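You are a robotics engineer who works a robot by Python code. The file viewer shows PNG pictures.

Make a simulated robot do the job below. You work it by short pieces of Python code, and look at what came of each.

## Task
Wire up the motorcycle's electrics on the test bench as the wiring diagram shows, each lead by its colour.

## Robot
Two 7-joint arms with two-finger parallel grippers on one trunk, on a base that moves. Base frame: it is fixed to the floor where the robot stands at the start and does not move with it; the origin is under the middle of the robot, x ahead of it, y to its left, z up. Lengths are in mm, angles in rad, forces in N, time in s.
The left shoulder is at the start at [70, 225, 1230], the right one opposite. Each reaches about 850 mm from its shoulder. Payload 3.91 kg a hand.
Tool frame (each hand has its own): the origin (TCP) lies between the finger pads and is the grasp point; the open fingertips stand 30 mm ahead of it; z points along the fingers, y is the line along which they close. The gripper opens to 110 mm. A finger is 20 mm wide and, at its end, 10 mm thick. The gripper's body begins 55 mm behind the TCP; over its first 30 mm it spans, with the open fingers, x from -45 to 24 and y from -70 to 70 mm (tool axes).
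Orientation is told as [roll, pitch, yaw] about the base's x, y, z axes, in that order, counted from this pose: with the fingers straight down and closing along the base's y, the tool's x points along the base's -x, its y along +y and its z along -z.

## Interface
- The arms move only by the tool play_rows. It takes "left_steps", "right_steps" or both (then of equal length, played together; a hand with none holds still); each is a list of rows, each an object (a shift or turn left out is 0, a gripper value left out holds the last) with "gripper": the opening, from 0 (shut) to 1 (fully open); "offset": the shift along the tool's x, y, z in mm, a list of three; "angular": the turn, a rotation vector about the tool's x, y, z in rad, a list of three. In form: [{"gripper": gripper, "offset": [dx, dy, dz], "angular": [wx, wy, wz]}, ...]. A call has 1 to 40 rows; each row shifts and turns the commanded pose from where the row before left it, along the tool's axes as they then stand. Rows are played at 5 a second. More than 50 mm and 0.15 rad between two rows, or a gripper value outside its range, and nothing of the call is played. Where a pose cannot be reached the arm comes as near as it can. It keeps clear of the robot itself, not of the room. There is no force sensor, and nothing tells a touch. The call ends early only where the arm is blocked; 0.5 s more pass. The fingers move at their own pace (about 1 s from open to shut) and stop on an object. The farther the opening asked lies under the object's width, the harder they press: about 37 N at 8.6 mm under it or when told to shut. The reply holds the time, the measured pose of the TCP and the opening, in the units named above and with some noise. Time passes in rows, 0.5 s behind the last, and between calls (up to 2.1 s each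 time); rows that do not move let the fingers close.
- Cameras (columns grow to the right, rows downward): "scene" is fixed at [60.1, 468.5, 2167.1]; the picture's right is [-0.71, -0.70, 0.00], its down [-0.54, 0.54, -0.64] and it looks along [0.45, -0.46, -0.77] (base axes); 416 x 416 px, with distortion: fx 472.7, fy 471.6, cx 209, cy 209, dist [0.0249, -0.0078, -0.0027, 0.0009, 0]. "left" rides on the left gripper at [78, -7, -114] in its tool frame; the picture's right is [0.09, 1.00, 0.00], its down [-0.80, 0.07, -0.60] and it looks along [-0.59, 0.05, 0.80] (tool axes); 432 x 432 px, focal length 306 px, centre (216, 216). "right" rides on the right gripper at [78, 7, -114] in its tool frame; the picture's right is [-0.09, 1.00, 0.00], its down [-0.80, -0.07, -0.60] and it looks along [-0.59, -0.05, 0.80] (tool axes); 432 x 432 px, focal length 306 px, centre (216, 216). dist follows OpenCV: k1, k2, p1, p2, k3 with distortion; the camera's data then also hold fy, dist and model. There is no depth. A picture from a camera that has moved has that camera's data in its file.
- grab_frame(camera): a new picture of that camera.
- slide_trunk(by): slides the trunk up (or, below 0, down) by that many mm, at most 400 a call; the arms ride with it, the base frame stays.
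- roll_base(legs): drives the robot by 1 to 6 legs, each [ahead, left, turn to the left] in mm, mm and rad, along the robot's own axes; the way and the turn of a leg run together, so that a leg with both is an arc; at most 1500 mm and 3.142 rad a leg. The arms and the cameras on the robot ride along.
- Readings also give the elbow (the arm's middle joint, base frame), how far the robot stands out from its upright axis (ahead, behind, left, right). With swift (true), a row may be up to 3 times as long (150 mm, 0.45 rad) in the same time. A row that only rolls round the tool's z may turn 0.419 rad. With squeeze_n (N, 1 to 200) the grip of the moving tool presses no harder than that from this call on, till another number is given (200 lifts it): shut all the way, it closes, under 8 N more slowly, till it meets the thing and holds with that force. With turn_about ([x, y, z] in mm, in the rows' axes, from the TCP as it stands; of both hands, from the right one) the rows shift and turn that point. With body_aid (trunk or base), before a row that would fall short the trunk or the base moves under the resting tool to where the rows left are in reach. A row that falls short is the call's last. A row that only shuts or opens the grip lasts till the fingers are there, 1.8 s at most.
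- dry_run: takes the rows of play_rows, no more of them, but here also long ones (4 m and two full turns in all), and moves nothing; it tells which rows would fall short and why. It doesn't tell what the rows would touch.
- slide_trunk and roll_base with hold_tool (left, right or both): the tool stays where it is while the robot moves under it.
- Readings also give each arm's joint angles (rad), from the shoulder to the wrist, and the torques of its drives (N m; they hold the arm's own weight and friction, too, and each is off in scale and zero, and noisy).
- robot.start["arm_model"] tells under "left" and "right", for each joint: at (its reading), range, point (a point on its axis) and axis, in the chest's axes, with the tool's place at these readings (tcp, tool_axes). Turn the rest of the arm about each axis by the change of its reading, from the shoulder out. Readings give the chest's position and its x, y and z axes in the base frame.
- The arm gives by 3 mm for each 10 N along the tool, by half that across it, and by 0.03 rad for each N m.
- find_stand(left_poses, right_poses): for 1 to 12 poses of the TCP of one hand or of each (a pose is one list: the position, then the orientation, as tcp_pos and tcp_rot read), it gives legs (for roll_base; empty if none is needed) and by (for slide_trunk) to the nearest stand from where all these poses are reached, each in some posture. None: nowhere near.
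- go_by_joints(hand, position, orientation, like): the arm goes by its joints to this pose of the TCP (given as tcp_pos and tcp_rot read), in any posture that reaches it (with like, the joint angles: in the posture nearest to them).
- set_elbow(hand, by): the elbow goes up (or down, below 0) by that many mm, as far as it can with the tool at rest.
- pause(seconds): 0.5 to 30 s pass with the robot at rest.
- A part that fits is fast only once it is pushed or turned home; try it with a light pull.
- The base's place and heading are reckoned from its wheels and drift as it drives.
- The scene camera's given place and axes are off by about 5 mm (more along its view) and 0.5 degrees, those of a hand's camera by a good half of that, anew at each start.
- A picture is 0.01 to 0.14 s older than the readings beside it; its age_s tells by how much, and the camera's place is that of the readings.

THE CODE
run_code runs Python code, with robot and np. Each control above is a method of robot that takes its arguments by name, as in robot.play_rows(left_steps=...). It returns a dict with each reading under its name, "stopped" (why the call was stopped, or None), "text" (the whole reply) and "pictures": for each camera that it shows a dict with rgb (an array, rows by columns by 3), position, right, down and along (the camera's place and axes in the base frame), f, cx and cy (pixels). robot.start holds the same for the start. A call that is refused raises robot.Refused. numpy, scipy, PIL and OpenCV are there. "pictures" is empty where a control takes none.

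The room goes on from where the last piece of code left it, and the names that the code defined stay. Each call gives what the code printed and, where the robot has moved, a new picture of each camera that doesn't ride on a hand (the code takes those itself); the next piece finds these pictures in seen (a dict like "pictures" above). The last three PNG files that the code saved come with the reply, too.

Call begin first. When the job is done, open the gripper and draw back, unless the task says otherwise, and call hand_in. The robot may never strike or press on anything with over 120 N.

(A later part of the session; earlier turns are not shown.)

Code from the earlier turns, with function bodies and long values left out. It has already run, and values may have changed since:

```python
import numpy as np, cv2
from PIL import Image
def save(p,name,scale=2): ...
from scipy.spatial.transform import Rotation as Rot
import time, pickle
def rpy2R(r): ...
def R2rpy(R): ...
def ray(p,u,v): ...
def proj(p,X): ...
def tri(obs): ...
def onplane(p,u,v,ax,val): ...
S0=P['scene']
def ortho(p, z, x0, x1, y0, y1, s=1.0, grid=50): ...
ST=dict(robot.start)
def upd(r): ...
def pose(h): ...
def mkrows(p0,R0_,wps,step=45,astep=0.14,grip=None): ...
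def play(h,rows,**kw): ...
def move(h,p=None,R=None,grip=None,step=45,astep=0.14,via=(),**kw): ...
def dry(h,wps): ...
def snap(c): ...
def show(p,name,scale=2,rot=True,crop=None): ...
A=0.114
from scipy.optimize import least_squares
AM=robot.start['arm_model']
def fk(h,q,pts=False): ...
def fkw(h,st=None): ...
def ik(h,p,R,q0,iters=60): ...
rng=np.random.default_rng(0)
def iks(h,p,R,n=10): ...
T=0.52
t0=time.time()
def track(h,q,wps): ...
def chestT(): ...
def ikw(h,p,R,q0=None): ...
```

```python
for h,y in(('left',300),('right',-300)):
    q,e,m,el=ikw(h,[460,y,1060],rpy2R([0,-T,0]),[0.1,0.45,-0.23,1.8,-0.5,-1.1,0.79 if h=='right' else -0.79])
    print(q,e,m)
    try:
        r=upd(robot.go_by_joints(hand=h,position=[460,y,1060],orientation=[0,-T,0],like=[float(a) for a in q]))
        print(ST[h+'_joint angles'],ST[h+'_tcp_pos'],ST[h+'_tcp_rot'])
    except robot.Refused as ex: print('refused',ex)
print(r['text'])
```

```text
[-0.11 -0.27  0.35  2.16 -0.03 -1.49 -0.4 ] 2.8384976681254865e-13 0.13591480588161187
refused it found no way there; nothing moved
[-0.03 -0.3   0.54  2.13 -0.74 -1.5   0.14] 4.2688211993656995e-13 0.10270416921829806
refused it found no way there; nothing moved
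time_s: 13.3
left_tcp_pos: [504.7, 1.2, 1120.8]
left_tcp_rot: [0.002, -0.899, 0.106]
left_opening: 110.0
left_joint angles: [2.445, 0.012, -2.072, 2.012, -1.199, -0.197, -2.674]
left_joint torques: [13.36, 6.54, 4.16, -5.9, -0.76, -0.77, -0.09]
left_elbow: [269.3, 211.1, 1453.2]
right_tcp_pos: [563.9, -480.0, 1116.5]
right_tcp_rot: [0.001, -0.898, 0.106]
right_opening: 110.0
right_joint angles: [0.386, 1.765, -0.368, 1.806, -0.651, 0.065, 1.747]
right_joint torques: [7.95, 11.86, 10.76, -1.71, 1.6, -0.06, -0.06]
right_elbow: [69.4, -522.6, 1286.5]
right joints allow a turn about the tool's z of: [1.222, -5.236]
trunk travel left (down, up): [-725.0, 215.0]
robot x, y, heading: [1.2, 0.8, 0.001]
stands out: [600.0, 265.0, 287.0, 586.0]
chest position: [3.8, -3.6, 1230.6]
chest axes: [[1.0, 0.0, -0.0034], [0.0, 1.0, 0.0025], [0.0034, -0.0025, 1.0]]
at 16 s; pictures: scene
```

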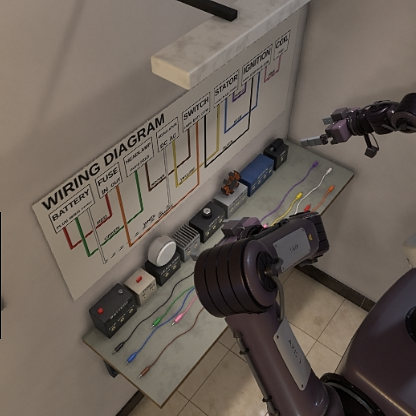

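```python
def info(h): print(h,ST[h+'_tcp_pos'],ST[h+'_tcp_rot'],'q',ST[h+'_joint angles'],'elb',ST[h+'_elbow'],'open',ST[h+'_opening'])
r=move('left',[560,250,1150],rpy2R([0,-0.9,0]));info('left')
r=move('right',[560,-300,1100],rpy2R([0,-0.7,0]));info('right')
for h in('left','right'):
    r=upd(robot.set_elbow(hand=h,by=-250));info(h)
print(r['text'])
```

```text
move err [ -22.3 -105.3   60.6] 0.05800712081873554
left [537.7, 144.7, 1210.6] [0.005, -0.899, 0.054] q [2.436, 0.304, -2.553, 2.194, -0.745, -0.538, -3.002] elb [269.3, 304.7, 1609.8] open 110.0
move err [ 1.8  2.  -2.2] 0.006478857359257712
right [561.8, -298.0, 1097.8] [-0.001, -0.701, 0.007] q [0.41, 1.025, -0.469, 1.904, -0.944, -0.738, 1.7] elb [150.3, -478.7, 1254.6] open 110.0
left [537.9, 144.7, 1211.0] [0.004, -0.899, 0.054] q [2.438, 0.302, -2.55, 2.194, -0.749, -0.536, -2.997] elb [269.6, 305.0, 1610.7] open 110.0
right [561.7, -297.5, 1097.6] [-0.002, -0.7, 0.009] q [0.154, 0.175, 0.298, 1.887, -1.045, -1.22, 0.838] elb [133.7, -282.8, 1115.3] open 110.0
time_s: 22.2
left_tcp_pos: [537.6, 145.5, 1210.9]
left_tcp_rot: [0.005, -0.898, 0.056]
left_opening: 110.0
left_joint angles: [2.435, 0.3, -2.552, 2.192, -0.749, -0.538, -2.997]
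left_joint torques: [14.7, 2.19, 3.75, -4.38, -0.15, -0.84, -0.14]
left_elbow: [270.2, 300.3, 1611.0]
right_tcp_pos: [561.7, -297.5, 1097.6]
right_tcp_rot: [-0.002, -0.7, 0.009]
right_opening: 110.0
right_joint angles: [0.154, 0.175, 0.298, 1.887, -1.045, -1.22, 0.838]
right_joint torques: [9.29, 3.79, 1.77, 7.92, 0.74, 0.42, -0.01]
right_elbow: [133.7, -282.8, 1115.3]
right hand out of reach, approached as far as the arm can: row 1
trunk travel left (down, up): [-895.0, 45.0]
robot x, y, heading: [1.2, 0.8, 0.001]
stands out: [590.0, 265.0, 374.0, 411.0]
chest position: [4.8, -0.6, 1400.4]
chest axes: [[1.0, 0.0, -0.0036], [0.0, 1.0, 0.0004], [0.0036, -0.0004, 1.0]]
at 22 s; pictures: scene
```

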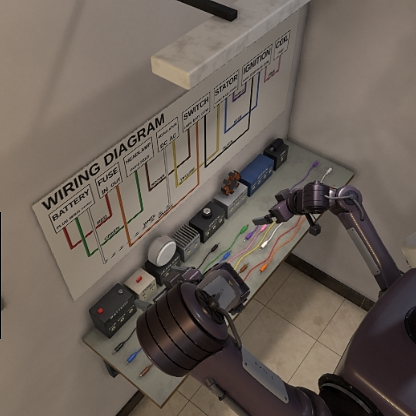

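```python
try:
    r=upd(robot.go_by_joints(hand='left',position=[560,300,1100],orientation=[0,-0.7,0],like=[0.35,0.8,-0.3,1.9,-0.95,-0.85,-1.4]))
    info('left')
except robot.Refused as ex: print('refused',ex)
```

```text
left [560.9, 300.4, 1099.2] [0.003, -0.698, -0.002] q [0.129, -0.171, 0.37, 1.962, -0.304, -1.36, -0.106] elb [126.8, 180.7, 1109.3] open 110.0
at 28 s; pictures: scene
```

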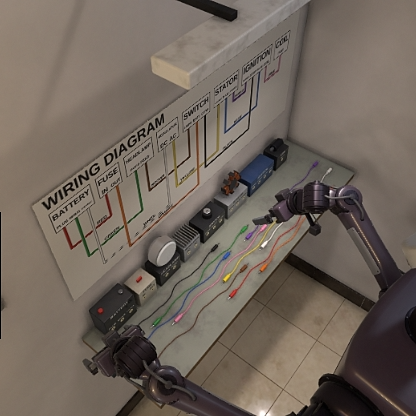

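```python
move('left',[480,260,1060],rpy2R([0,-T,0]));info('left')
move('right',[480,-260,1060],rpy2R([0,-T,0]));info('right')
r=upd(robot.roll_base(legs=[[0,0,A],[0,-330,0],[110,0,0]]))
print(r['text'])
```

```text
left [479.4, 261.0, 1058.4] [-0.002, -0.524, 0.001] q [-0.127, -0.138, 0.222, 2.129, -0.253, -1.461, -0.003] elb [51.4, 188.1, 1103.4] open 110.0
move err [-0.4 -4.2 -1.9] 0.0047966963027640174
right [479.6, -264.2, 1058.1] [0.001, -0.524, -0.003] q [0.014, -0.112, 0.412, 2.047, -1.23, -1.457, 0.817] elb [93.6, -198.0, 1100.3] open 110.0
time_s: 35.4
left_tcp_pos: [590.2, -8.0, 1059.3]
left_tcp_rot: [-0.002, -0.521, 0.123]
left_opening: 110.0
left_joint angles: [-0.127, -0.138, 0.222, 2.131, -0.253, -1.463, -0.003]
left_joint torques: [7.33, 0.92, -1.37, 7.22, -0.04, 0.37, -0.16]
left_elbow: [174.6, -129.8, 1100.2]
right_tcp_pos: [654.7, -529.8, 1058.5]
right_tcp_rot: [0.0, -0.524, 0.12]
right_opening: 110.0
right_joint angles: [0.014, -0.113, 0.415, 2.049, -1.232, -1.457, 0.815]
right_joint torques: [6.82, 0.49, 0.24, 7.71, 0.35, 0.28, -0.12]
right_elbow: [264.1, -513.6, 1103.4]
trunk travel left (down, up): [-895.0, 45.0]
robot x, y, heading: [150.6, -324.5, 0.118]
stands out: [502.0, 265.0, 332.0, 371.0]
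chest position: [150.7, -326.1, 1400.5]
chest axes: [[0.9927, 0.1204, -0.0031], [-0.1204, 0.9927, 0.0], [0.0031, 0.0003, 1.0]]
at 35 s; pictures: scene
```

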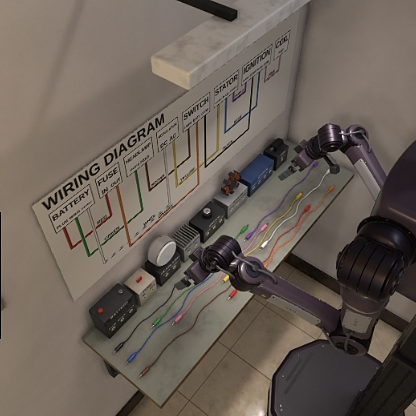

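```python
BT={'a':A,'t':np.zeros(3)}
def Rz(a): return Rot.from_euler('z',a).as_matrix()
def b2w(p): return Rz(BT['a'])@np.array(p,float)+BT['t']
def w2b(p): return Rz(BT['a']).T@(np.array(p,float)-BT['t'])
def RB(yaw=0,tilt=T,roll=0): return rpy2R([roll,-tilt,yaw+BT['a']])
def mv(h,p,yaw=0,tilt=T,**kw): return move(h,b2w(p),RB(yaw,tilt),**kw)
def bpose(h):
    p,R=pose(h);r=R2rpy(R);r[2]-=BT['a'];return w2b(p),r
def bcam(p):
    q=dict(p);M=Rz(BT['a']).T
    q['position']=w2b(p['position'])
    for k in('right','down','along'): q[k]=M@p[k]
    return q
VIEWS=[]
def view(h):
    p=snap(h);p['hand']=h;p['st']=dict(ST);VIEWS.append(p);return p
mv('left',[610,-70,960]);mv('right',[610,-590,960])
pl=view('left');pr=view('right')
show(pl,'a.png',3,crop=(0,0,432,280));show(pr,'b.png',3,crop=(0,0,432,280))
info('left');info('right')
```

```text
left [615.0, 1.1, 960.6] [0.002, -0.518, 0.114] q [-0.127, -0.047, 0.188, 1.833, -0.215, -1.18, 0.014] elb [174.4, -106.7, 1100.4] open 110.0
right [673.6, -517.2, 960.7] [-0.004, -0.518, 0.116] q [-0.098, 0.396, -0.073, 1.824, -0.597, -1.075, 0.841] elb [251.1, -652.1, 1122.9] open 110.0
at 38 s; pictures: scene, a.png, b.png
```

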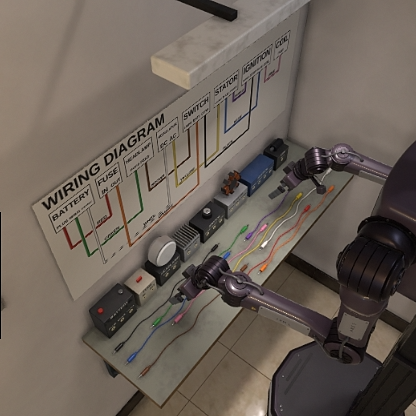

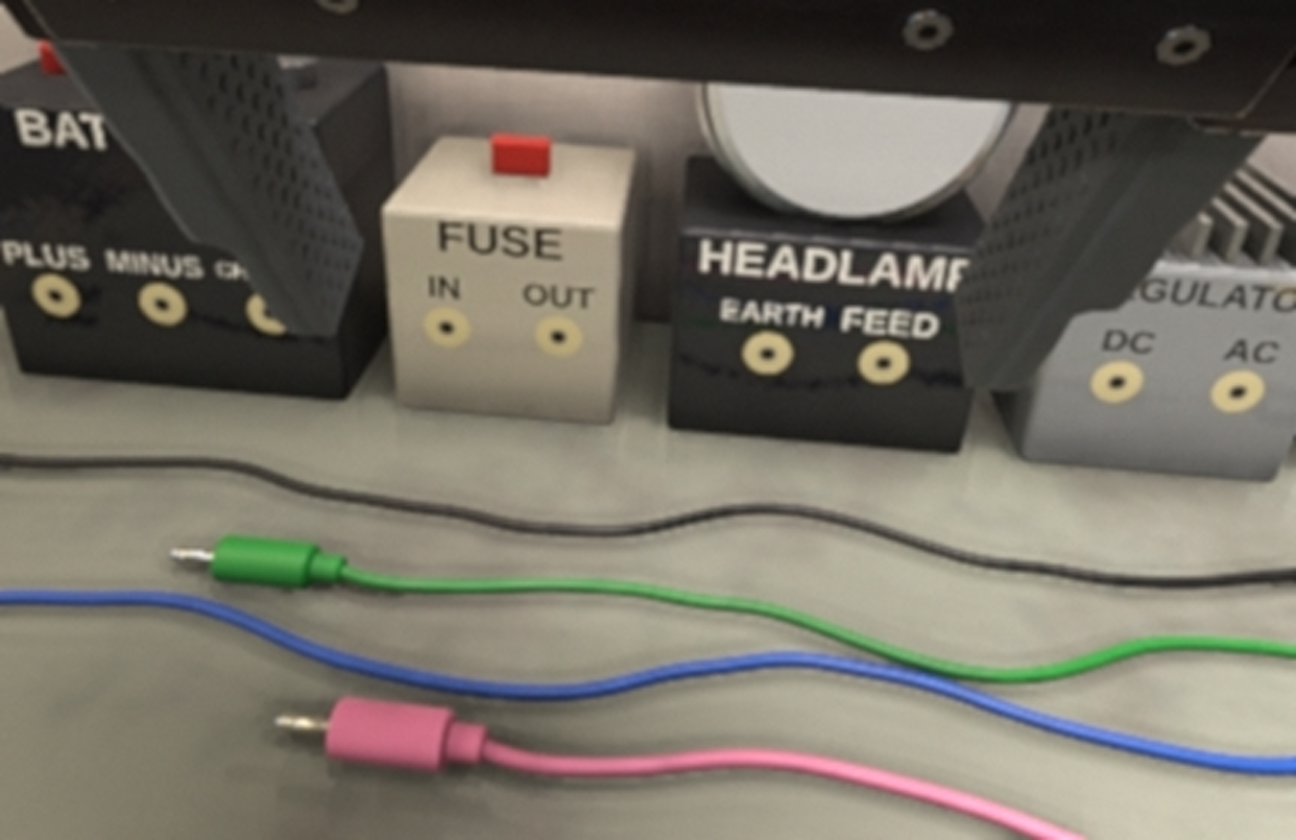

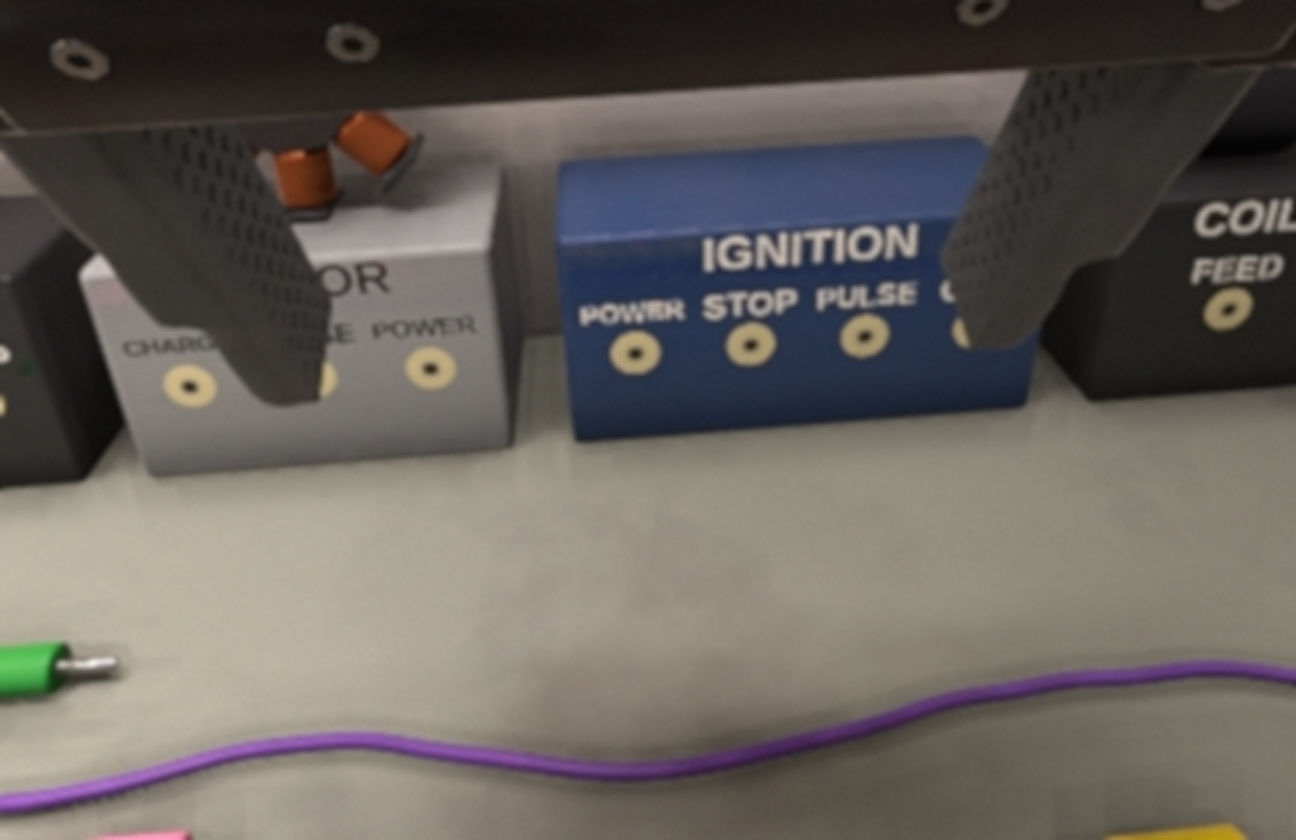

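```python
ps=[snap('left') for i in range(8)]
print(np.array([np.r_[p['position'],1000*p['along']] for p in ps]))
rs=[upd(robot.pause(seconds=0.5)) for i in range(8)]
print(np.array([np.r_[r['left_tcp_pos'],1000*np.array(r['left_tcp_rot']),r['right_tcp_pos']] for r in rs]))
def rings(p,rmin=5,rmax=22):
    a=p['rgb'].astype(np.float32);g=a.mean(2)
    out=[]
    Y=(a[...,0]+a[...,1])/2-a[...,2]
    m=((Y>0.2*g)&(Y<0.55*g)&(g>95)&(np.abs(a[...,0]-a[...,1])<0.2*g)).astype(np.uint8)
    best=None
    for s in (1.2,1.8,2.6):
        d=(cv2.GaussianBlur(g,(0,0),s*2.2)-cv2.GaussianBlur(g,(0,0),s*0.8))
        best=d if best is None else np.maximum(best,d)
    mx=cv2.dilate(best,np.ones((9,9)))
    for v,u in zip(*np.where((best==mx)&(best>14))):
        if v<12 or u<12 or v>300 or u>419: continue
        sc=0;rb=0
        for r in (4,5,6,7,8,9,10,11):
            an=np.linspace(0,2*np.pi,24,endpoint=False)
            f=m[np.round(v+0.85*r*np.sin(an)).astype(int),np.round(u+r*np.cos(an)).astype(int)].mean()
            if f>sc+0.01: sc=f;rb=r
        if sc<0.85: continue
        R_=rb+1;yy,xx=np.mgrid[-R_:R_+1,-R_:R_+1];w=g[v-R_:v+R_+1,u-R_:u+R_+1]
        ins=(xx**2+(yy/0.85)**2)<=rb*rb
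        hi=np.median(w[(~ins)&((xx**2+(yy/0.85)**2)<=(rb+1)**2)]);lo=w[ins].min()
        if lo>0.65*hi: continue
        ww=np.clip(hi-w-0.25*(hi-lo),0,None)*ins
        out.append((u+(ww*xx).sum()/ww.sum(),v+(ww*yy).sum()/ww.sum()))
    return out
for p in(pl,pr):
    for u,v in rings(p): print(round(u,2),round(v,2),onplane(bcam(p),u,v,0,729))
```

```text
[[ 492.3  -19.9 1021.3  900.8  156.3 -405.2]
 [ 492.3  -19.9 1021.3  900.8  156.3 -405.2]
 [ 492.3  -19.9 1021.3  900.8  156.3 -405.2]
 [ 492.3  -19.9 1021.3  900.8  156.3 -405.2]
 [ 492.3  -19.9 1021.3  900.8  156.3 -405.2]
 [ 492.3  -19.9 1021.3  900.8  156.3 -405.2]
 [ 492.3  -19.9 1021.3  900.8  156.3 -405.2]
 [ 492.3  -19.9 1021.3  900.8  156.3 -405.2]]
[[ 615.     0.9  960.5    0.  -518.   114.   674.7 -517.3  958.9]
 [ 614.8    0.9  960.6    2.  -518.   114.   674.5 -517.2  959. ]
 [ 614.8    0.9  960.6    2.  -518.   114.   674.5 -517.2  959. ]
 [ 614.8    0.9  960.6    2.  -518.   114.   674.5 -517.2  959. ]
 [ 614.8    0.9  960.6    2.  -518.   114.   674.5 -517.2  959. ]
 [ 614.8    0.9  960.6    2.  -518.   114.   674.5 -517.2  959. ]
 [ 614.8    0.9  960.6    2.  -518.   114.   674.5 -517.2  959. ]
 [ 614.8    0.9  960.6    2.  -518.   114.   674.5 -517.2  959. ]]
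18.87 148.64 [ 729.   -243.25  861.25]
59.09 151.92 [ 729.   -207.66  861.28]
136.96 158.35 [ 729.   -137.34  861.44]
175.63 161.46 [ 729.   -101.75  861.42]
245.43 167.15 [729.   -36.28 861.47]
282.65 170.21 [729.    -0.71 861.54]
377.49 177.86 [729.    92.04 861.54]
412.99 180.79 [729.   127.56 861.6 ]
368.2 150.46 [ 729.   -453.43  855.2 ]
287.93 156.49 [ 729.   -526.89  855.06]
219.65 161.54 [ 729.   -590.94  854.85]
181.16 164.42 [ 729.   -627.69  854.77]
143.19 167.26 [ 729.   -664.43  854.68]
21.84 176.23 [ 729.   -785.11  854.28]
at 42 s; pictures: scene
```

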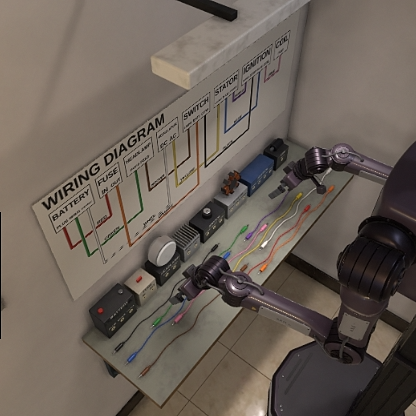

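```python
def settle(h,s=0.5):
    return upd(robot.pause(seconds=s))
VIEWS.clear()
def calv(h,lst):
    for (x,y,z,yaw,tilt,roll) in lst:
        move(h,b2w([x,y,z]),RB(yaw,tilt,roll));settle(h)
        p=view(h);p['rings']=rings(p);print(h,len(p['rings']),end='; ')
calv('left',[(610,-70,960,0,.52,0),(660,60,920,0,.52,0),(640,60,950,0.4,.4,0),(630,40,950,-0.45,.45,0),(660,-20,910,0,.75,0),(640,-100,950,0.4,.6,0.2),(640,-130,950,-0.4,.35,-0.2),(670,-200,915,0,.52,0),(620,-280,950,0,.52,0),(560,-150,1000,0,.52,0)])
mv('left',[590,-50,1020])
calv('right',[(610,-590,960,0,.52,0),(660,-730,920,0,.52,0),(630,-690,950,0.45,.4,0),(630,-690,950,-0.4,.45,0),(660,-620,910,0,.75,0),(640,-560,950,0.4,.6,0.2),(640,-520,950,-0.4,.35,-0.2),(670,-450,915,0,.52,0),(620,-370,950,0,.52,0),(660,-340,920,0.2,.52,0),(560,-500,1000,0,.52,0)])
info('left');info('right')
```

```text
left 8; left 4; left 5; left 6; move err [ 1.41 -2.31  2.1 ] 0.0052496267323852664
left 7; move err [-0.62  0.75 -3.2 ] 0.0038658285681716035
left 5; left 5; left 4; move err [0.17 2.56 3.3 ] 0.0022378505232539614
left 7; move err [ 1.57 -2.58 -1.3 ] 0.004120202545920678
left 9; move err [-1.86 -2.84  2.8 ] 0.005400976071787836
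right 6; right 4; right 6; right 5; move err [4.06 0.8  1.1 ] 0.00549854574096529
right 6; right 6; move err [-3.1  -0.18 -1.7 ] 0.00781265704609427
right 4; right 7; right 6; right 5; right 10; left [589.9, 14.8, 1022.3] [0.007, -0.521, 0.112] q [-0.126, -0.134, 0.34, 2.03, -0.475, -1.353, 0.106] elb [176.8, -133.2, 1102.9] open 110.0
right [614.1, -433.7, 998.9] [0.005, -0.515, 0.112] q [0.12, 0.665, -0.52, 2.028, -0.908, -1.18, 1.648] elb [311.5, -710.7, 1162.0] open 110.0
at 84 s; pictures: scene
```

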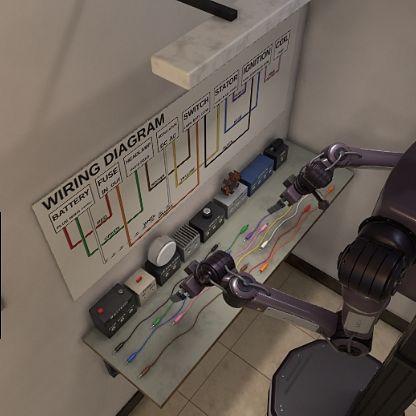

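```python
SY0=np.array([128,92,56,-1,-36,-102,-137,-207,-243,-305,-341,-377,-450,-486,-522,-586,-622,-658,-694,-778.])
def assoc(p,SY,X=729,Z=859,tol=14):
    out=[];b=bcam(p)
    for u,v in p['rings']:
        w=onplane(b,u,v,0,X);k=int(np.argmin(abs(SY-w[1])))
        if abs(SY[k]-w[1])<tol and abs(w[2]-Z)<14: out.append((k,u,v))
        else: print('skip',w)
    return out
for p in VIEWS: p['obs']=assoc(p,SY0)
def camR(p): return np.stack([p['right'],p['down'],p['along']],1)
def corr(p,d,e=None):
    R=camR(p);U,_,Vt=np.linalg.svd(R);R=U@Vt
    q=dict(p);pos=p['position']+R@d[:3];R=R@Rot.from_rotvec(d[3:6]).as_matrix()
    if e is not None: pos=pos+e[:3];R=Rot.from_rotvec(e[3:]).as_matrix()@R
    q['position']=pos;q['right'],q['down'],q['along']=R.T
    return q
BV=[bcam(p) for p in VIEWS]
def unpack(x):
    SY=x[:20];X0,sl,Z=x[20:23];D={'left':x[23:29],'right':x[29:35]};E=x[35:].reshape(-1,6)
    return np.stack([X0+sl*(SY+325),SY,np.full(20,Z)],1),D,E
def res(x):
    S,D,E=unpack(x);r=[]
    for p,e in zip(BV,E):
        q=corr(p,D[p['hand']],e)
        for k,u,v in p['obs']: r+=list((proj(q,S[k])-[u,v])/0.2)
    for h in D: r+=list(D[h][:3]/3)+list(D[h][3:]/0.006)
    r+=list((E[:,:3]/1.0).ravel())+list((E[:,3:]/0.003).ravel())
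    r+=list((S[:,1]-SY0)/20)
    return np.array(r)
x0=np.r_[SY0,729,0,859,np.zeros(12+6*len(BV))]
sol=least_squares(res,x0,x_scale='jac',loss='soft_l1',f_scale=2)
S,D,E=unpack(sol.x);print(S.T,np.diff(S[:,1]),sol.x[20:23]*[1,1000,1]);print({h:np.r_[D[h][:3],1000*D[h][3:]] for h in D});print(np.c_[E[:,:3],1000*E[:,3:]])
n=sum(len(p['obs']) for p in BV);print(np.sqrt(np.mean((0.2*sol.fun[:2*n])**2)))
cov=np.linalg.inv(sol.jac.T@sol.jac);print(np.sqrt(np.diag(cov))[20:35])
```

```text
[[ 733.56  733.43  733.3   733.1   732.97  732.73  732.6   732.35  732.22  732.    731.87  731.75  731.52  731.4   731.27  731.05  730.92  730.79  730.66
   730.37]
 [ 135.04   98.     60.89    1.37  -35.63 -103.59 -140.56 -213.51 -250.46 -314.8  -351.72 -388.61 -452.41 -489.3  -526.18 -590.53 -627.48 -664.37 -701.37
  -785.79]
 [ 855.66  855.66  855.66  855.66  855.66  855.66  855.66  855.66  855.66  855.66  855.66  855.66  855.66  855.66  855.66  855.66  855.66  855.66  855.66
   855.66]] [-37.04 -37.1  -59.53 -37.   -67.96 -36.97 -72.95 -36.95 -64.34 -36.92 -36.88 -63.81 -36.89 -36.88 -64.35 -36.95 -36.89 -36.99 -84.43] [731.97   3.46 855.66]
{'left': array([ 0.54, -0.61, -5.85,  0.61, -1.03,  1.08]), 'right': array([ 1.53,  1.5 , -0.92,  0.12, -3.42, -1.36])}
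[[-0.12 -0.12 -0.46  0.08  1.22 -0.11]
 [ 0.25  0.84 -0.7   0.76  0.95  1.36]
 [-0.39 -0.22 -0.07 -1.05  0.74  0.9 ]
 [-0.02  0.04  0.19 -0.25 -0.34  1.39]
 [-0.04  0.27 -0.86  1.37  1.6  -2.8 ]
 [-0.28 -0.84  0.24  0.07 -0.08  0.  ]
 [ 0.49 -0.69 -0.47 -0.25  0.05 -0.46]
 [-0.14 -0.56  0.94 -0.29 -1.34 -1.3 ]
 [-0.23  0.45  0.75  0.37 -1.21  0.63]
 [ 0.29  0.    0.4  -0.46 -1.67  0.17]
 [-0.02  0.2   0.45 -0.18 -0.95 -0.17]
 [-0.64  0.15 -0.2   1.48  1.05 -0.84]
 [ 1.39  0.05 -0.39  0.18 -1.05 -1.11]
 [ 0.1   0.31  0.33 -0.08 -0.77  0.73]
 [-0.19  0.21  0.42  0.86 -0.61 -0.73]
 [ 0.2  -0.95  0.11 -1.35 -0.46 -0.21]
 [-0.69 -0.31 -0.19  0.38  1.35 -1.42]
 [ 0.52  0.62 -1.09 -0.62  1.08  1.67]
 [-0.77  0.15  0.77 -0.07 -0.55 -0.05]
 [ 0.78  0.37 -0.19  0.42 -0.49  0.31]
 [-0.29  0.1  -0.04 -0.74  0.63  1.07]]
0.030404943027878217
[0.91 0.   1.62 1.06 1.66 1.1  0.   0.   0.   1.01 1.65 1.05 0.   0.   0.  ]
at 84 s; pictures: none, as the robot has not moved
```

```python
Sw=np.array([b2w(s) for s in S])
BT['a']=A-sol.x[21];BT['t']=np.zeros(3)
Sb=np.array([w2b(s) for s in Sw]);print(Sb[[0,10,19]])
BT['t']=Rz(BT['a'])@np.array([Sb[:,0].mean()-732,0,0])
SK=np.array([w2b(s) for s in Sw]);print(SK.T)
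DC={h:D[h].copy() for h in D}
def cam(p): return corr(bcam(p),DC[p['hand']])
def faceimg(c,y0,y1,z0=815,z1=1000,s=3,X=732):
    Y,Z=np.meshgrid(np.arange(y1,y0,-1/s),np.arange(z1,z0,-1/s));W=np.stack([np.full_like(Y,X),Y,Z],-1)
    uv=proj(c,W).astype(np.float32);im=cv2.remap(c['rgb'],uv[...,0],uv[...,1],cv2.INTER_CUBIC)
    for z in range(820,z1,10):
        r=int((z1-z)*s);cv2.line(im,(0,r),(12,r),(255,255,0),1);cv2.putText(im,str(z),(14,r+4),0,0.4,(255,255,0),1)
        for cc in range(60,im.shape[1],60): cv2.line(im,(cc,r),(cc+3,r),(255,255,0),1)
    for y in range(int(np.ceil(y0/50)*50),y1,50):
        cv2.putText(im,str(y),(int((y1-y)*s)-10,12),0,0.4,(255,255,0),1)
    return im
Image.fromarray(np.vstack([faceimg(cam(VIEWS[0]),-260,180,z1=960),faceimg(cam(VIEWS[8]),-500,-60,z1=960),faceimg(cam(VIEWS[10]),-840,-400,z1=960)])).save('a.png')
```

```text
[[ 733.09  137.58  855.66]
 [ 733.09 -349.18  855.66]
 [ 733.09 -783.26  855.66]]
[[ 732.    732.    732.    732.    732.    732.    732.    732.    732.    732.    732.    732.    732.    732.    732.    732.    732.    732.    732.
   732.  ]
 [ 137.58  100.54   63.43    3.91  -33.09 -101.05 -138.02 -210.97 -247.92 -312.27 -349.18 -386.07 -449.87 -486.76 -523.64 -587.99 -624.94 -661.84 -698.83
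  -783.26]
 [ 855.66  855.66  855.66  855.66  855.66  855.66  855.66  855.66  855.66  855.66  855.66  855.66  855.66  855.66  855.66  855.66  855.66  855.66  855.66
   855.66]]
at 84 s; pictures: a.png
```

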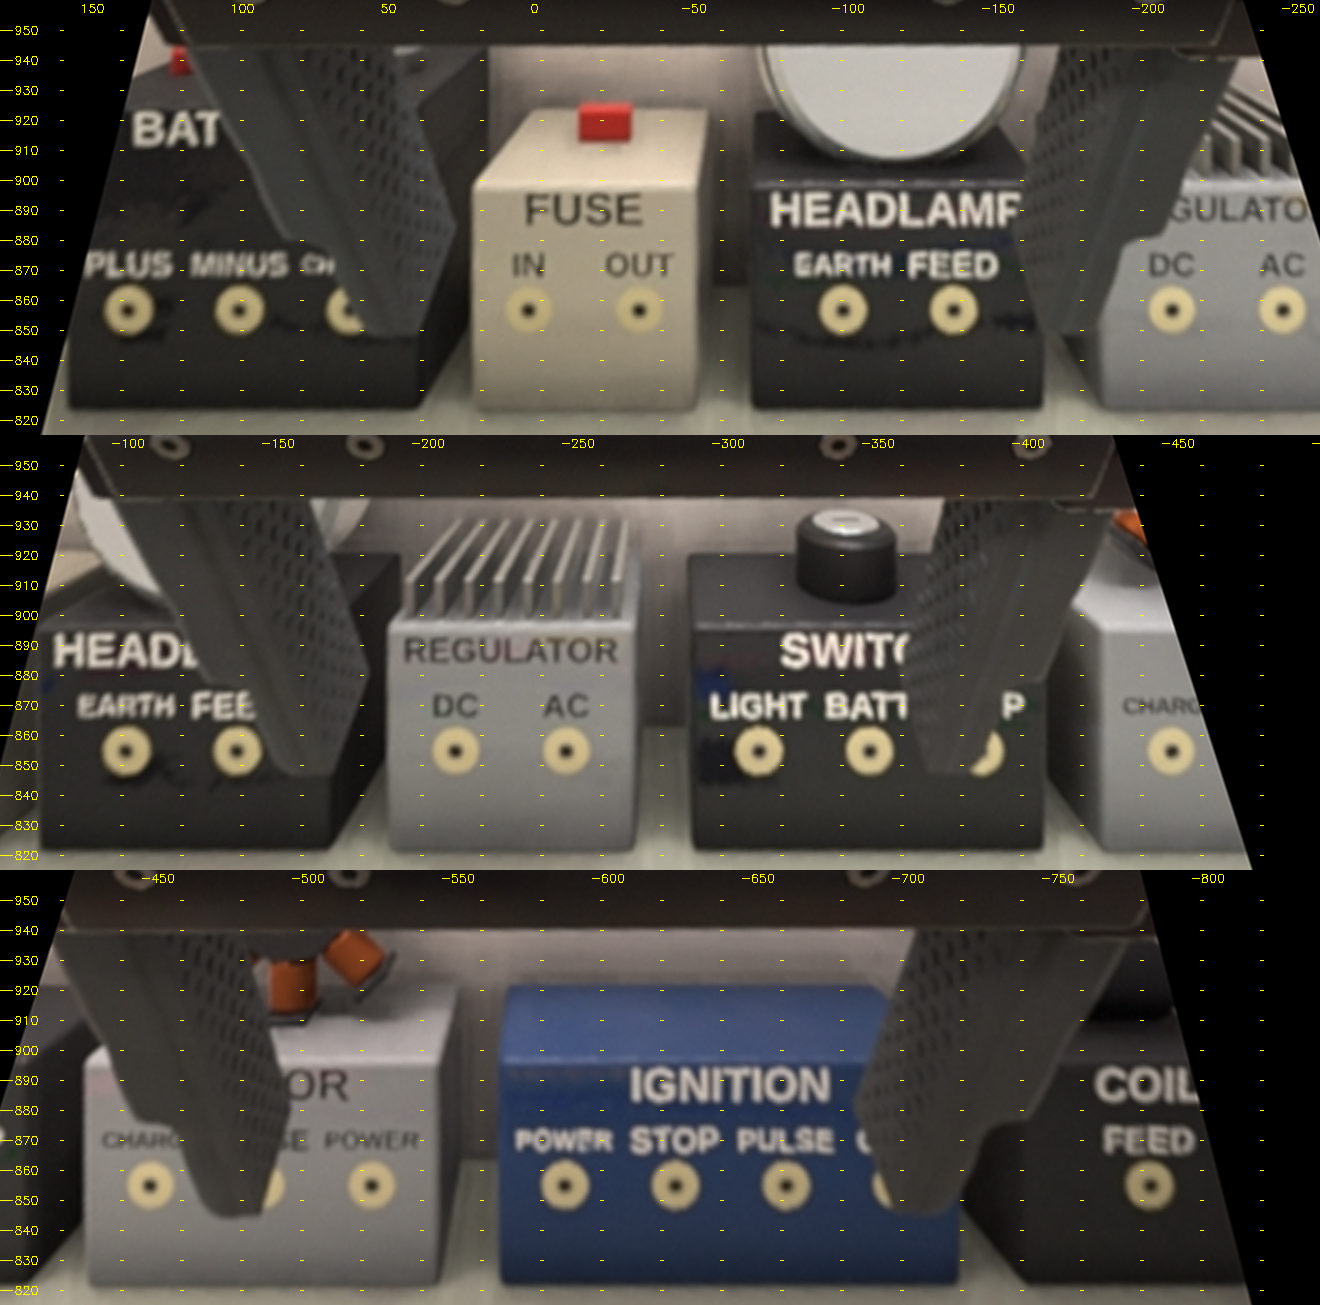

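```python
ZB=822.7
def grip(h,mm,n=1,**kw):
    return play(h,[{'gripper':float(np.clip(mm/110,0,1))}]*n,**kw)
def loc(p,verbose=False):
    c=cam(p)
    if 'rings' not in p: p['rings']=rings(p)
    obs=[]
    for u,v in p['rings']:
        w=onplane(c,u,v,0,732);k=int(np.argmin(abs(SK[:,1]-w[1])))
        if np.linalg.norm(SK[k]-w)<10: obs.append((k,u,v))
    c['obs']=obs;c['e']=np.zeros(6)
    if not obs: return c
    def f(e):
        q=corr(c,np.zeros(6),e)
        return np.r_[np.concatenate([(proj(q,SK[k])-[u,v])/0.15 for k,u,v in obs]),e[:3]/1.5,e[3:]/0.002]
    s=least_squares(f,np.zeros(6),x_scale=[1,1,1,.002,.002,.002],loss='soft_l1',f_scale=2)
    q=corr(c,np.zeros(6),s.x);q['e']=s.x
    if verbose: print('loc',[o[0]+1 for o in obs],np.r_[s.x[:3],1000*s.x[3:]],round(float(np.abs(s.fun[:2*len(obs)]).max()*0.15),2))
    return q
grip('left',24);grip('right',24)
MV=[]
for h,ys in(('left',(-220,-50,110)),('right',(-420,-590,-760))):
    for y in ys:
        mv(h,[570,y,1040],0,0.05);settle(h);MV.append(view(h))
info('left');info('right')
Image.fromarray(np.hstack([MV[0]['rgb'][::-1,::-1],MV[3]['rgb'][::-1,::-1]])).save('a.png')
```

```text
move err [-2.87  1.26 -0.3 ] 0.005677482325463208
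move err [ 1.42 -0.7  -4.4 ] 0.0023039553799797594
move err [ 1.46 -3.93  3.7 ] 0.0031818578833757378
left [556.8, 172.5, 1040.8] [0.002, -0.05, 0.116] q [1.503, 1.251, -1.812, 1.531, -1.215, -0.024, 1.843] elb [268.9, 196.9, 1393.6] open 23.9
right [652.9, -696.3, 1043.6] [0.003, -0.051, 0.11] q [1.649, 1.253, -1.991, 1.618, -1.175, -0.009, 1.941] elb [388.4, -803.4, 1406.3] open 24.2
at 104 s; pictures: scene, a.png
```

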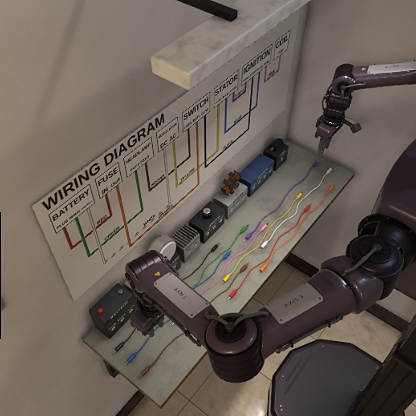

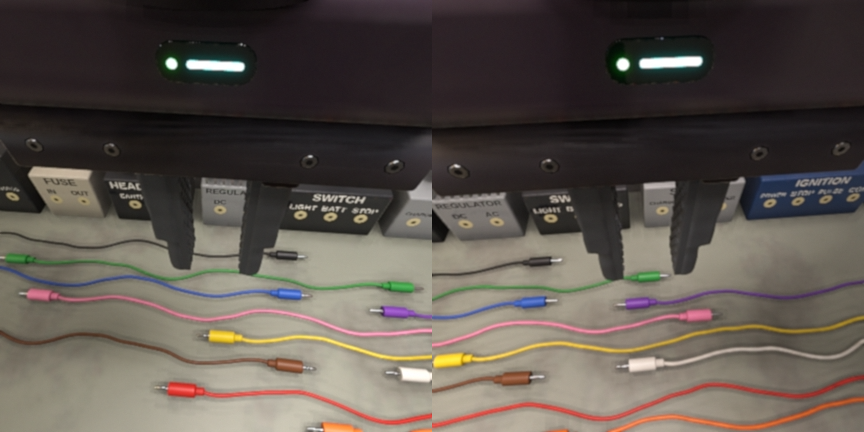

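```python
def gmask(h,op):
    # valid pixels (1) in raw picture
    m=np.ones((432,432),np.float32);m[232:]=0
    p={'position':np.array([78,7. if h=='right' else -7.,-114]),'f':306.,'cx':216.,'cy':216.}
    sg=1 if h=='right' else -1
    p['right']=np.array([-0.088*sg,0.996,0]);p['down']=np.array([-0.802,-0.07*sg,-0.593]);p['along']=np.array([-0.591,-0.053*sg,0.805])
    p=corr(p,DC[h])
    for s in(1,-1):
        pts=[[x,s*(op/2+y),z] for x in(-13,13) for (y,z) in((-2,33),(13,33),(22,0),(24,-55),(-2,-55))]
        hull=cv2.convexHull(proj(p,np.array(pts)).astype(np.int32));cv2.fillConvexPoly(m,hull,0)
    return m
def mosaic(views,z=None,x0=450,x1=750,y0=-960,y1=240,s=1.25,name='map.png',grid=50):
    z=ZB+4 if z is None else z
    Y,X=np.meshgrid(np.arange(y1,y0,-1/s),np.arange(x1,x0,-1/s));W=np.stack([X,Y,np.full_like(X,z)],-1)
    im=np.zeros(X.shape+(3,),np.uint8);bw=np.zeros(X.shape)
    for p in views:
        c=loc(p);uv=proj(c,W).astype(np.float32)
        m=cv2.remap(gmask(p['hand'],p['st'][p['hand']+'_opening']),uv[...,0],uv[...,1],cv2.INTER_NEAREST)
        w=m*((W-c['position'])@c['along']>0)/np.linalg.norm(W-c['position'],axis=2)
        a=cv2.remap(c['rgb'],uv[...,0],uv[...,1],cv2.INTER_CUBIC);k=w>bw;im[k]=a[k];bw[k]=w[k]
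    for y in range(int(np.ceil(y0/grid)*grid),int(y1),grid):
        c=int((y1-y)*s);cv2.line(im,(c,0),(c,8),(255,255,0),1);cv2.putText(im,str(y),(c-14,20),0,0.38,(255,255,0),1)
        for x in range(int(np.ceil(x0/grid)*grid),int(x1),grid): cv2.circle(im,(c,int((x1-x)*s)),1,(0,255,255),-1)
    for x in range(int(np.ceil(x0/grid)*grid),int(x1),grid):
        c=int((x1-x)*s);cv2.line(im,(0,c),(8,c),(255,255,0),1);cv2.putText(im,str(x),(10,c+4),0,0.38,(255,255,0),1)
    for k in range(20):
        cv2.putText(im,str(k+1),(int((y1-SK[k,1])*s)-6,int((x1-722)*s)+4),0,0.4,(255,120,120),1)
    if name: Image.fromarray(im).save(name)
    return im
for p in MV: loc(p,True)
mosaic(MV);
```

```text
loc [13, 10, 8, 5, 4] [ 0.43  0.37 -1.48  1.43  0.37  1.2 ] 0.07
loc [9, 8, 5] [ 0.66  0.26 -0.79 -0.06 -0.    0.82] 0.02
loc [5, 4, 2] [-0.05  0.52  0.67  0.12 -0.26  0.26] 0.04
loc [8, 9, 10, 13] [ 0.41 -0.73  0.94 -0.75 -0.61  0.4 ] 0.04
loc [13, 14] [ 0.11 -0.05  0.35  0.19 -0.21 -0.15] 0.03
loc [18] [ 0.2   0.54  0.33  0.34 -0.25  0.2 ] 0.01
at 104 s; pictures: map.png
```

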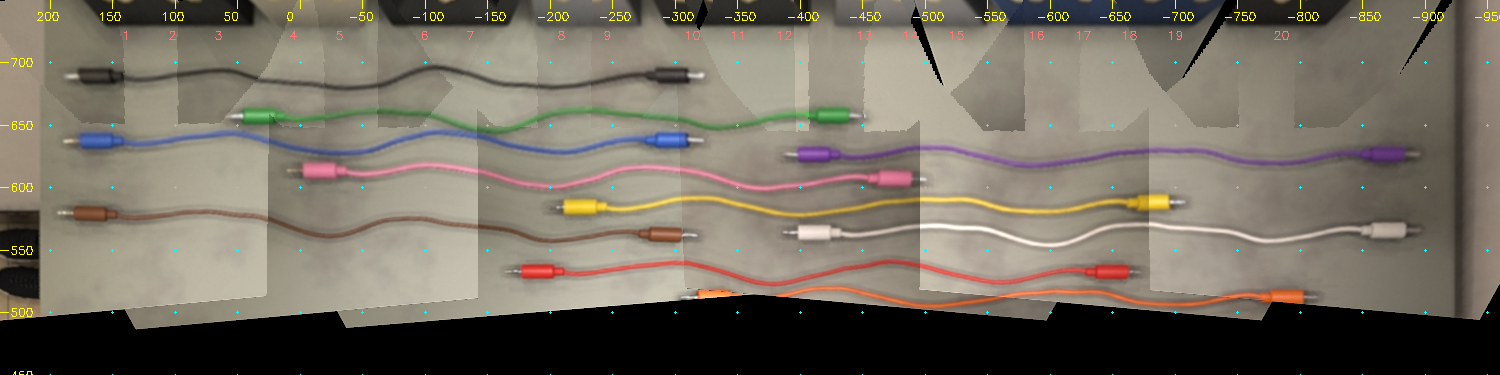

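```python
def toolcam(h):
    p=[v for v in VIEWS if v['hand']==h]
    out=[]
    for v in p:
        st=v['st'];t=np.array(st[h+'_tcp_pos']);R=rpy2R(st[h+'_tcp_rot'])
        out.append((R.T@(v['position']-t),R.T@camR(v)))
    pos=np.mean([o[0] for o in out],0);M=np.mean([o[1] for o in out],0)
    q={'position':pos,'right':M[:,0],'down':M[:,1],'along':M[:,2],'f':306.,'cx':216.,'cy':216.}
    print(pos,np.std([o[0] for o in out],0))
    return corr(q,DC[h])
TC={h:toolcam(h) for h in('left','right')}
print(TC)
def zoom(p,u0,v0,w,hh,s=6,segs=(),pts=()):
    # upright crop round raw pixel (u0,v0)
    U,V=np.meshgrid(u0-(np.arange(w*s)-w*s/2)/s,v0-(np.arange(hh*s)-hh*s/2)/s)
    im=cv2.remap(p['rgb'],U.astype(np.float32),V.astype(np.float32),cv2.INTER_CUBIC)
    f=lambda a:(int(round(((u0-a[0])*s+w*s/2)*16)),int(round(((v0-a[1])*s+hh*s/2)*16)))
    for sg in segs:
        col=sg[2] if len(sg)>2 else (0,255,255)
        cv2.line(im,f(sg[0]),f(sg[1]),col,1,cv2.LINE_AA,4)
    for a,col in pts: cv2.circle(im,f(a),2*16,col,-1,cv2.LINE_AA,4)
    return im
ims=[]
for p in(MV[0],MV[3]):
    h=p['hand'];op=p['st'][h+'_opening'];sg=[]
    for s in(1,-1):
        c=lambda x,y,z:proj(TC[h],[x,s*(op/2+y),z])
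        sg+=[(c(10,0,30),c(-10,0,30)),(c(10,0,30),c(10,10,30)),(c(10,0,30),c(10,0,-30)),(c(-10,0,30),c(-10,0,-30)),(c(10,10,30),c(10,10,10))]
    u,v=proj(TC[h],[0,0,5]);q=dict(p);q['rgb']=np.clip(p['rgb']*1.5,0,255).astype(np.uint8)
    ims.append(zoom(q,u,v,130,110,5,sg))
Image.fromarray(np.hstack(ims)).save('a.png')
```

```text
[  77.95   -6.95 -113.99] [0.48 0.85 0.99]
[  78.64    7.1  -113.37] [0.9  0.96 0.75]
{'left': {'position': array([  81.94,   -6.77, -118.34]), 'right': array([ 0.09,  1.  , -0.  ]), 'down': array([-0.8 ,  0.07, -0.59]), 'along': array([-0.59,  0.05,  0.81]), 'f': 306.0, 'cx': 216.0, 'cy': 216.0}, 'right': {'position': array([  77.85,    8.57, -115.01]), 'right': array([-0.09,  1.  ,  0.  ]), 'down': array([-0.8 , -0.07, -0.59]), 'along': array([-0.59, -0.06,  0.8 ]), 'f': 306.0, 'cx': 216.0, 'cy': 216.0}}
at 104 s; pictures: a.png
```

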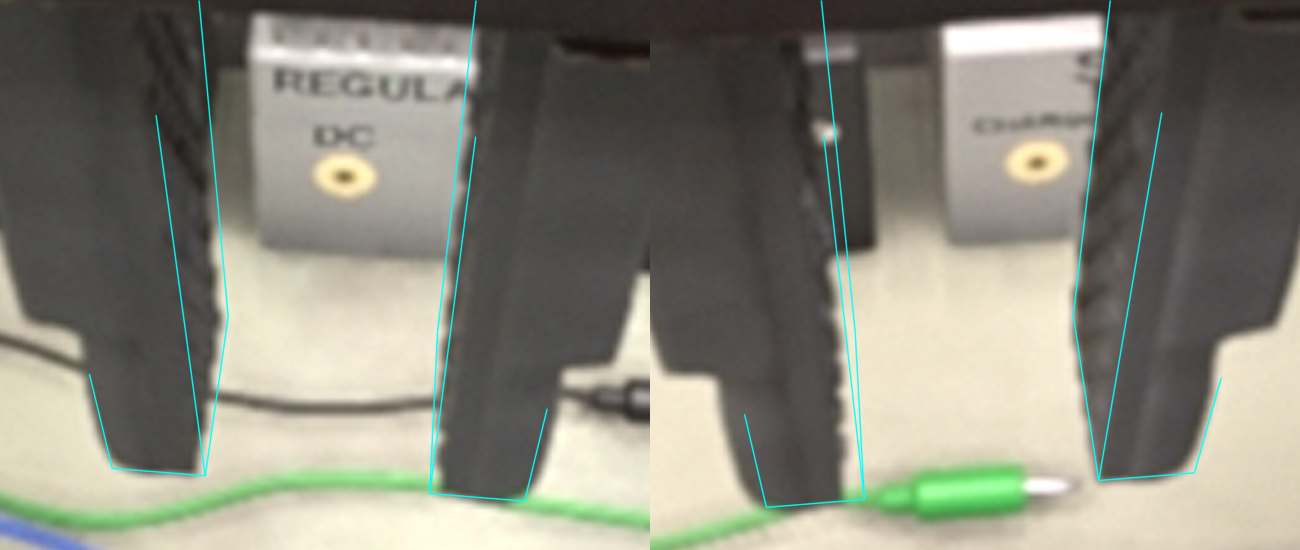

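```python
DC['right'][0]-=1.0
TC={h:toolcam(h) for h in('left','right')}
aT=np.array([-np.cos(T),0,np.sin(T)]);nT=np.array([-np.sin(T),0,-np.cos(T)])
LB,RP,LP=26.,6.,12.
FT=np.array([10,0,30.])+21.5*aT+5*nT   # body front centre in tool frame
def bp(h):
    p,R=pose(h);return w2b(p),Rz(BT['a']).T@R
def Rb(yaw=0,tilt=T,roll=0): return rpy2R([roll,-tilt,yaw])
def bmove(h,p,R,via=(),quiet=True,**kw):
    M=Rz(BT['a']);p0,Rr=pose(h)
    r=play(h,mkrows(p0,Rr,[(b2w(a),M@b) for a,b in via]+[(b2w(p),M@R)],kw.pop('step',45),kw.pop('astep',0.14),kw.pop('grip',None)),**kw)
    p2,R2=bp(h);e=np.linalg.norm(p2-p);ea=np.linalg.norm(Rot.from_matrix(R2.T@R).as_rotvec())
    if e>7 or ea>0.03 or 'reach' in r['text']:
        print('MOVE ERR',p2-p,round(ea,3),[l for l in r['text'].split('\n') if 'reach' in l or 'block' in l]);info(h);return False
    return True
def fmove(h,F,yaw=0,tilt=T,via=(),fine=0,Ft=None,**kw):
    Ft=FT if Ft is None else Ft
    R=Rb(yaw,tilt);p=np.array(F,float)-R@Ft
    ok=bmove(h,p,R,via=[(np.array(a,float)-Rb(b,tilt)@Ft,Rb(b,tilt)) for a,b in via],**kw)
    for i in range(fine):
        if not ok: break
        if np.linalg.norm(fpos(h,Ft)-F)<0.6: break
        ok=bmove(h,p,R)
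    return ok
def fpos(h,Ft=None):
    p,R=bp(h);return p+R@(FT if Ft is None else Ft)
def patch(c,x,y,z,half=35,s=6):
    Y,X=np.meshgrid(y+half-np.arange(2*half*s)/s,x+half-np.arange(2*half*s)/s);W=np.stack([X,Y,np.full_like(X,z)],-1)
    uv=proj(c,W).astype(np.float32);return cv2.remap(c['rgb'],uv[...,0],uv[...,1],cv2.INTER_CUBIC),X,Y
def plugsegs(c,F,a,col=(0,255,255)):
    F=np.array(F,float);a=np.array(a,float);d=F-c['position'];s=np.cross(a,d);s/=np.linalg.norm(s);t=np.cross(a,s)
    P_=lambda w:proj(c,w);sg=[]
    for k in(1,-1):
        sg+=[(P_(F+k*RP*s),P_(F-LB*a+k*RP*s),col),(P_(F+k*2*s+5*a),P_(F+LP*a+k*2*s),col)]
    for o,r in((0,RP),(-LB,RP),(LP,2)):
        an=np.linspace(0,2*np.pi,17);pp=[P_(F+o*a+r*(np.cos(w)*s+np.sin(w)*t)) for w in an]
        sg+=[(pp[i],pp[i+1],col) for i in range(0,16,2)]
    return sg
mv('left',[570,-50,1040],0,0.3)
ok=fmove('right',[626,-397,ZB+6+60],np.pi/2,via=[([620,-520,1000],0.3)]);settle('right');info('right')
p=view('right');c=loc(p,True)
F=np.array([626,-397,ZB+6]);u,v=proj(c,F)
Image.fromarray(np.hstack([zoom(c,216,130,300,240,2,plugsegs(c,F,[0,1,0])),zoom(c,u,v-10,80,80,6)])).save('a.png')
```

```text
[  77.95   -6.95 -113.99] [0.48 0.85 0.99]
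[  78.64    7.1  -113.37] [0.9  0.96 0.75]
right [666.5, -353.7, 915.2] [0.003, -0.518, 1.681] q [1.381, 0.499, -2.196, 1.307, -0.426, 0.33, 0.946] elb [523.3, -637.7, 1339.9] open 24.2
loc [12, 11, 10] [-1.1   0.7  -0.23 -0.44  0.28  1.06] 0.08
at 111 s; pictures: scene, a.png
```

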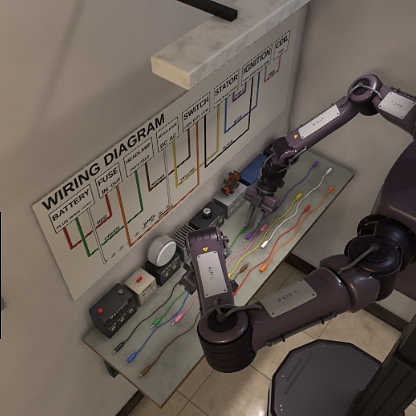

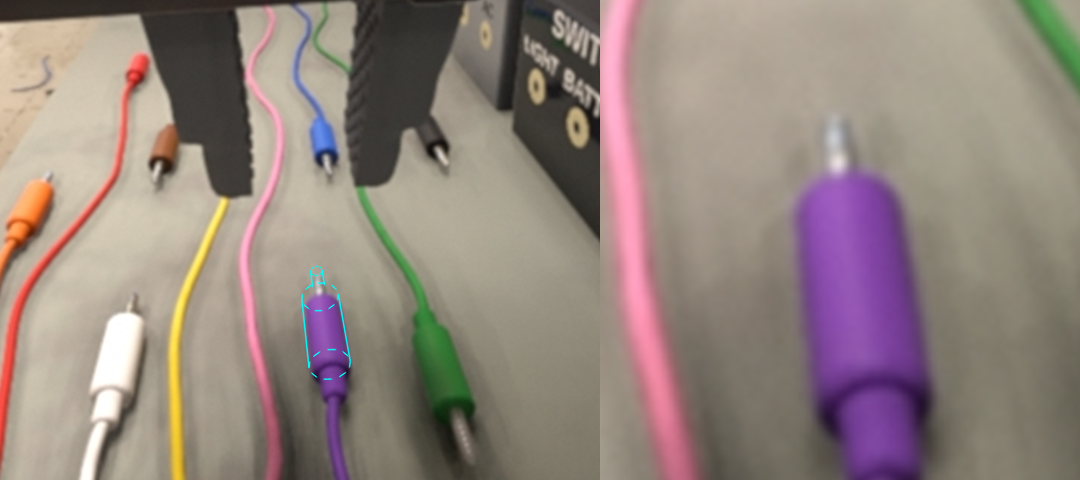

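```python
from scipy.optimize import minimize
from scipy.ndimage import map_coordinates
DIM=dict(R=5.7,LB=25.,Rr=3.5,Lr=8.,Rp=2.,LP=12.)
def contour(c,F,a,dim,parts='bpr'):
    F=np.array(F,float);a=np.array(a,float);d=F-12*a-c['position'];s=np.cross(a,d);s/=np.linalg.norm(s);t=np.cross(a,s)
    pts=[];nrm=[];wt=[]
    def sides(o0,o1,r,n,w):
        for k in(1,-1):
            for o in np.linspace(o0,o1,n): pts.append(F+o*a+k*r*s);nrm.append(k*s);wt.append(w)
    def arc(o,r,sgn,an,w,ch=0.8):
        # silhouette arc of an end; sgn=+1 front end, -1 rear end
        dn=d/np.linalg.norm(d);ap=sgn*(a-(a@dn)*dn);tt=t if t@ap>0 else -t
        for x in an:
            rad=np.cos(x)*s+np.sin(x)*tt
            pts.append(F+(o-sgn*ch*0.3)*a+(r-ch*0.3)*rad);nn=np.cos(x)*s*abs(a@dn)+np.sin(x)*ap/np.linalg.norm(ap);nrm.append(nn/np.linalg.norm(nn));wt.append(w)
    R,L=dim['R'],dim['LB']
    if 'b' in parts:
        sides(-L+2,-2,R,12,1);an=np.radians([25,35,45,55,62,118,125,135,145,155]);arc(0,R,1,an,1.2)
        arc(-L,R,-1,np.radians([15,25,35,40,140,145,155,165]),1.0)
    if 'r' in parts: sides(-L-dim['Lr']+1,-L-4,dim['Rr'],3,0.7)
    if 'p' in parts: sides(7.5,dim['LP']-2,dim['Rp'],3,0.7)
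    pts=np.array(pts);uv=proj(c,pts);n=proj(c,pts+0.3*np.array(nrm))-uv;n/=np.linalg.norm(n,axis=1)[:,None]
    return uv,n,np.array(wt)
def prep(c,sig):
    key='g%.1f'%sig
    if key not in c:
        a=np.sqrt(c['rgb'].astype(np.float32)+10)*12
        a=np.stack([a.mean(2)*0.9,(a[...,0]-a[...,1])*1.2,(a[...,0]+a[...,1])*0.6-1.2*a[...,2]],-1)
        a=cv2.GaussianBlur(a,(0,0),sig)
        c[key]=(np.gradient(a,axis=1),np.gradient(a,axis=0))
    return c[key]
def escore(c,F,a,dim,sig=0.7,parts='bpr'):
    gx,gy=prep(c,sig);uv,n,w=contour(c,F,a,dim,parts)
    U=uv[:,0].astype(np.float32)[None];V=uv[:,1].astype(np.float32)[None]
    g=np.stack([map_coordinates(gx[...,k],[uv[:,1],uv[:,0]],order=1)*n[:,0]+map_coordinates(gy[...,k],[uv[:,1],uv[:,0]],order=1)*n[:,1] for k in range(3)],1)
    m=np.sqrt(np.linalg.norm(g,axis=1))
    if 'mask' in c: m=m*cv2.remap(c['mask'],U,V,cv2.INTER_NEAREST)[0]
    return (m*w).sum()/w.sum()
def adir(yaw,pit=0): return np.array([np.cos(yaw)*np.cos(pit),np.sin(yaw)*np.cos(pit),np.sin(pit)])
def locm(p,vb=False):
    c=loc(p,vb);c['mask']=gmask(p['hand'],p['st'][p['hand']+'_opening']);return c
def fitplug(cs,x,y,yaw,z=None,rng_=4):
    z=ZB+DIM['R'] if z is None else z
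    f=lambda v,sig:-sum(escore(c,np.array([v[0],v[1],z])+12*adir(v[2]/20),adir(v[2]/20),DIM,sig) for c in cs)/len(cs)
    c0=np.array([x,y,0])-12*adir(yaw)
    g=sorted([(f(v,1.8),tuple(v)) for v in([c0[0]+i,c0[1]+j,20*(yaw+k)] for i in np.arange(-rng_,rng_+.1,2) for j in np.arange(-rng_,rng_+.1,2) for k in(-.2,0,.2))])[:3]
    best=None
    for _,v in g:
        for sig in(1.8,0.7):
            s=minimize(f,v,args=(sig,),method='Nelder-Mead',options=dict(initial_simplex=np.vstack([v,v+np.eye(3)*0.7]),xatol=.03,fatol=1e-3));v=s.x
        if best is None or s.fun<best.fun:best=s
    v=best.x;return np.array([v[0],v[1],z])+12*adir(v[2]/20),v[2]/20,-best.fun
cs=[locm(p),locm(MV[3]),locm(MV[0]),locm(VIEWS[8])]
t0=time.time()
for c in cs: print(fitplug([c],626,-397,np.pi/2))
print(time.time()-t0)
F,yw,_=fitplug(cs[:3],626,-397,np.pi/2)
def fd(v):
    dim=dict(DIM,R=v[4],LB=v[5],Rr=v[6],Rp=v[7]);return -sum(escore(c,v[:3],adir(v[3]/20),dim) for c in cs[:3])
v=np.r_[F,yw*20,5.7,25,3.5,2]
for i in range(2): s=minimize(fd,v,method='Nelder-Mead',options=dict(initial_simplex=np.vstack([v,v+np.eye(8)*0.5]),maxfev=1500));v=s.x
print(v,v[3]/20,s.fun)
ims=[]
for c in cs:
    uv,n,w=contour(c,v[:3],adir(v[3]/20),dict(DIM,R=v[4],LB=v[5],Rr=v[6],Rp=v[7]));u0,v0=proj(c,v[:3]-10*adir(v[3]/20))
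    ims.append(zoom(c,u0,v0,70,80,5,pts=[(q,(0,255,255)) for q in uv[::1]]+[(proj(c,v[:3]+12*adir(v[3]/20)),(255,0,0))]))
Image.fromarray(np.hstack(ims)).save('a.png')
```

```text
(array([ 626.46, -400.67,  828.4 ]), np.float64(1.5607025322029724), np.float64(3.666029155888053))
(array([ 626.38, -398.44,  828.4 ]), np.float64(1.5518719658933253), np.float64(3.437676947219828))
(array([ 625.93, -397.37,  828.4 ]), np.float64(1.5693941719462294), np.float64(3.8411351193177046))
(array([ 625.19, -396.66,  828.4 ]), np.float64(1.5828949340559586), np.float64(2.4441857847369475))
0.9158604145050049
[ 626.69 -398.69  826.74   31.23    5.53   24.84    3.36    1.42] 1.5616228106197751 -10.971426990584469
at 111 s; pictures: a.png
```

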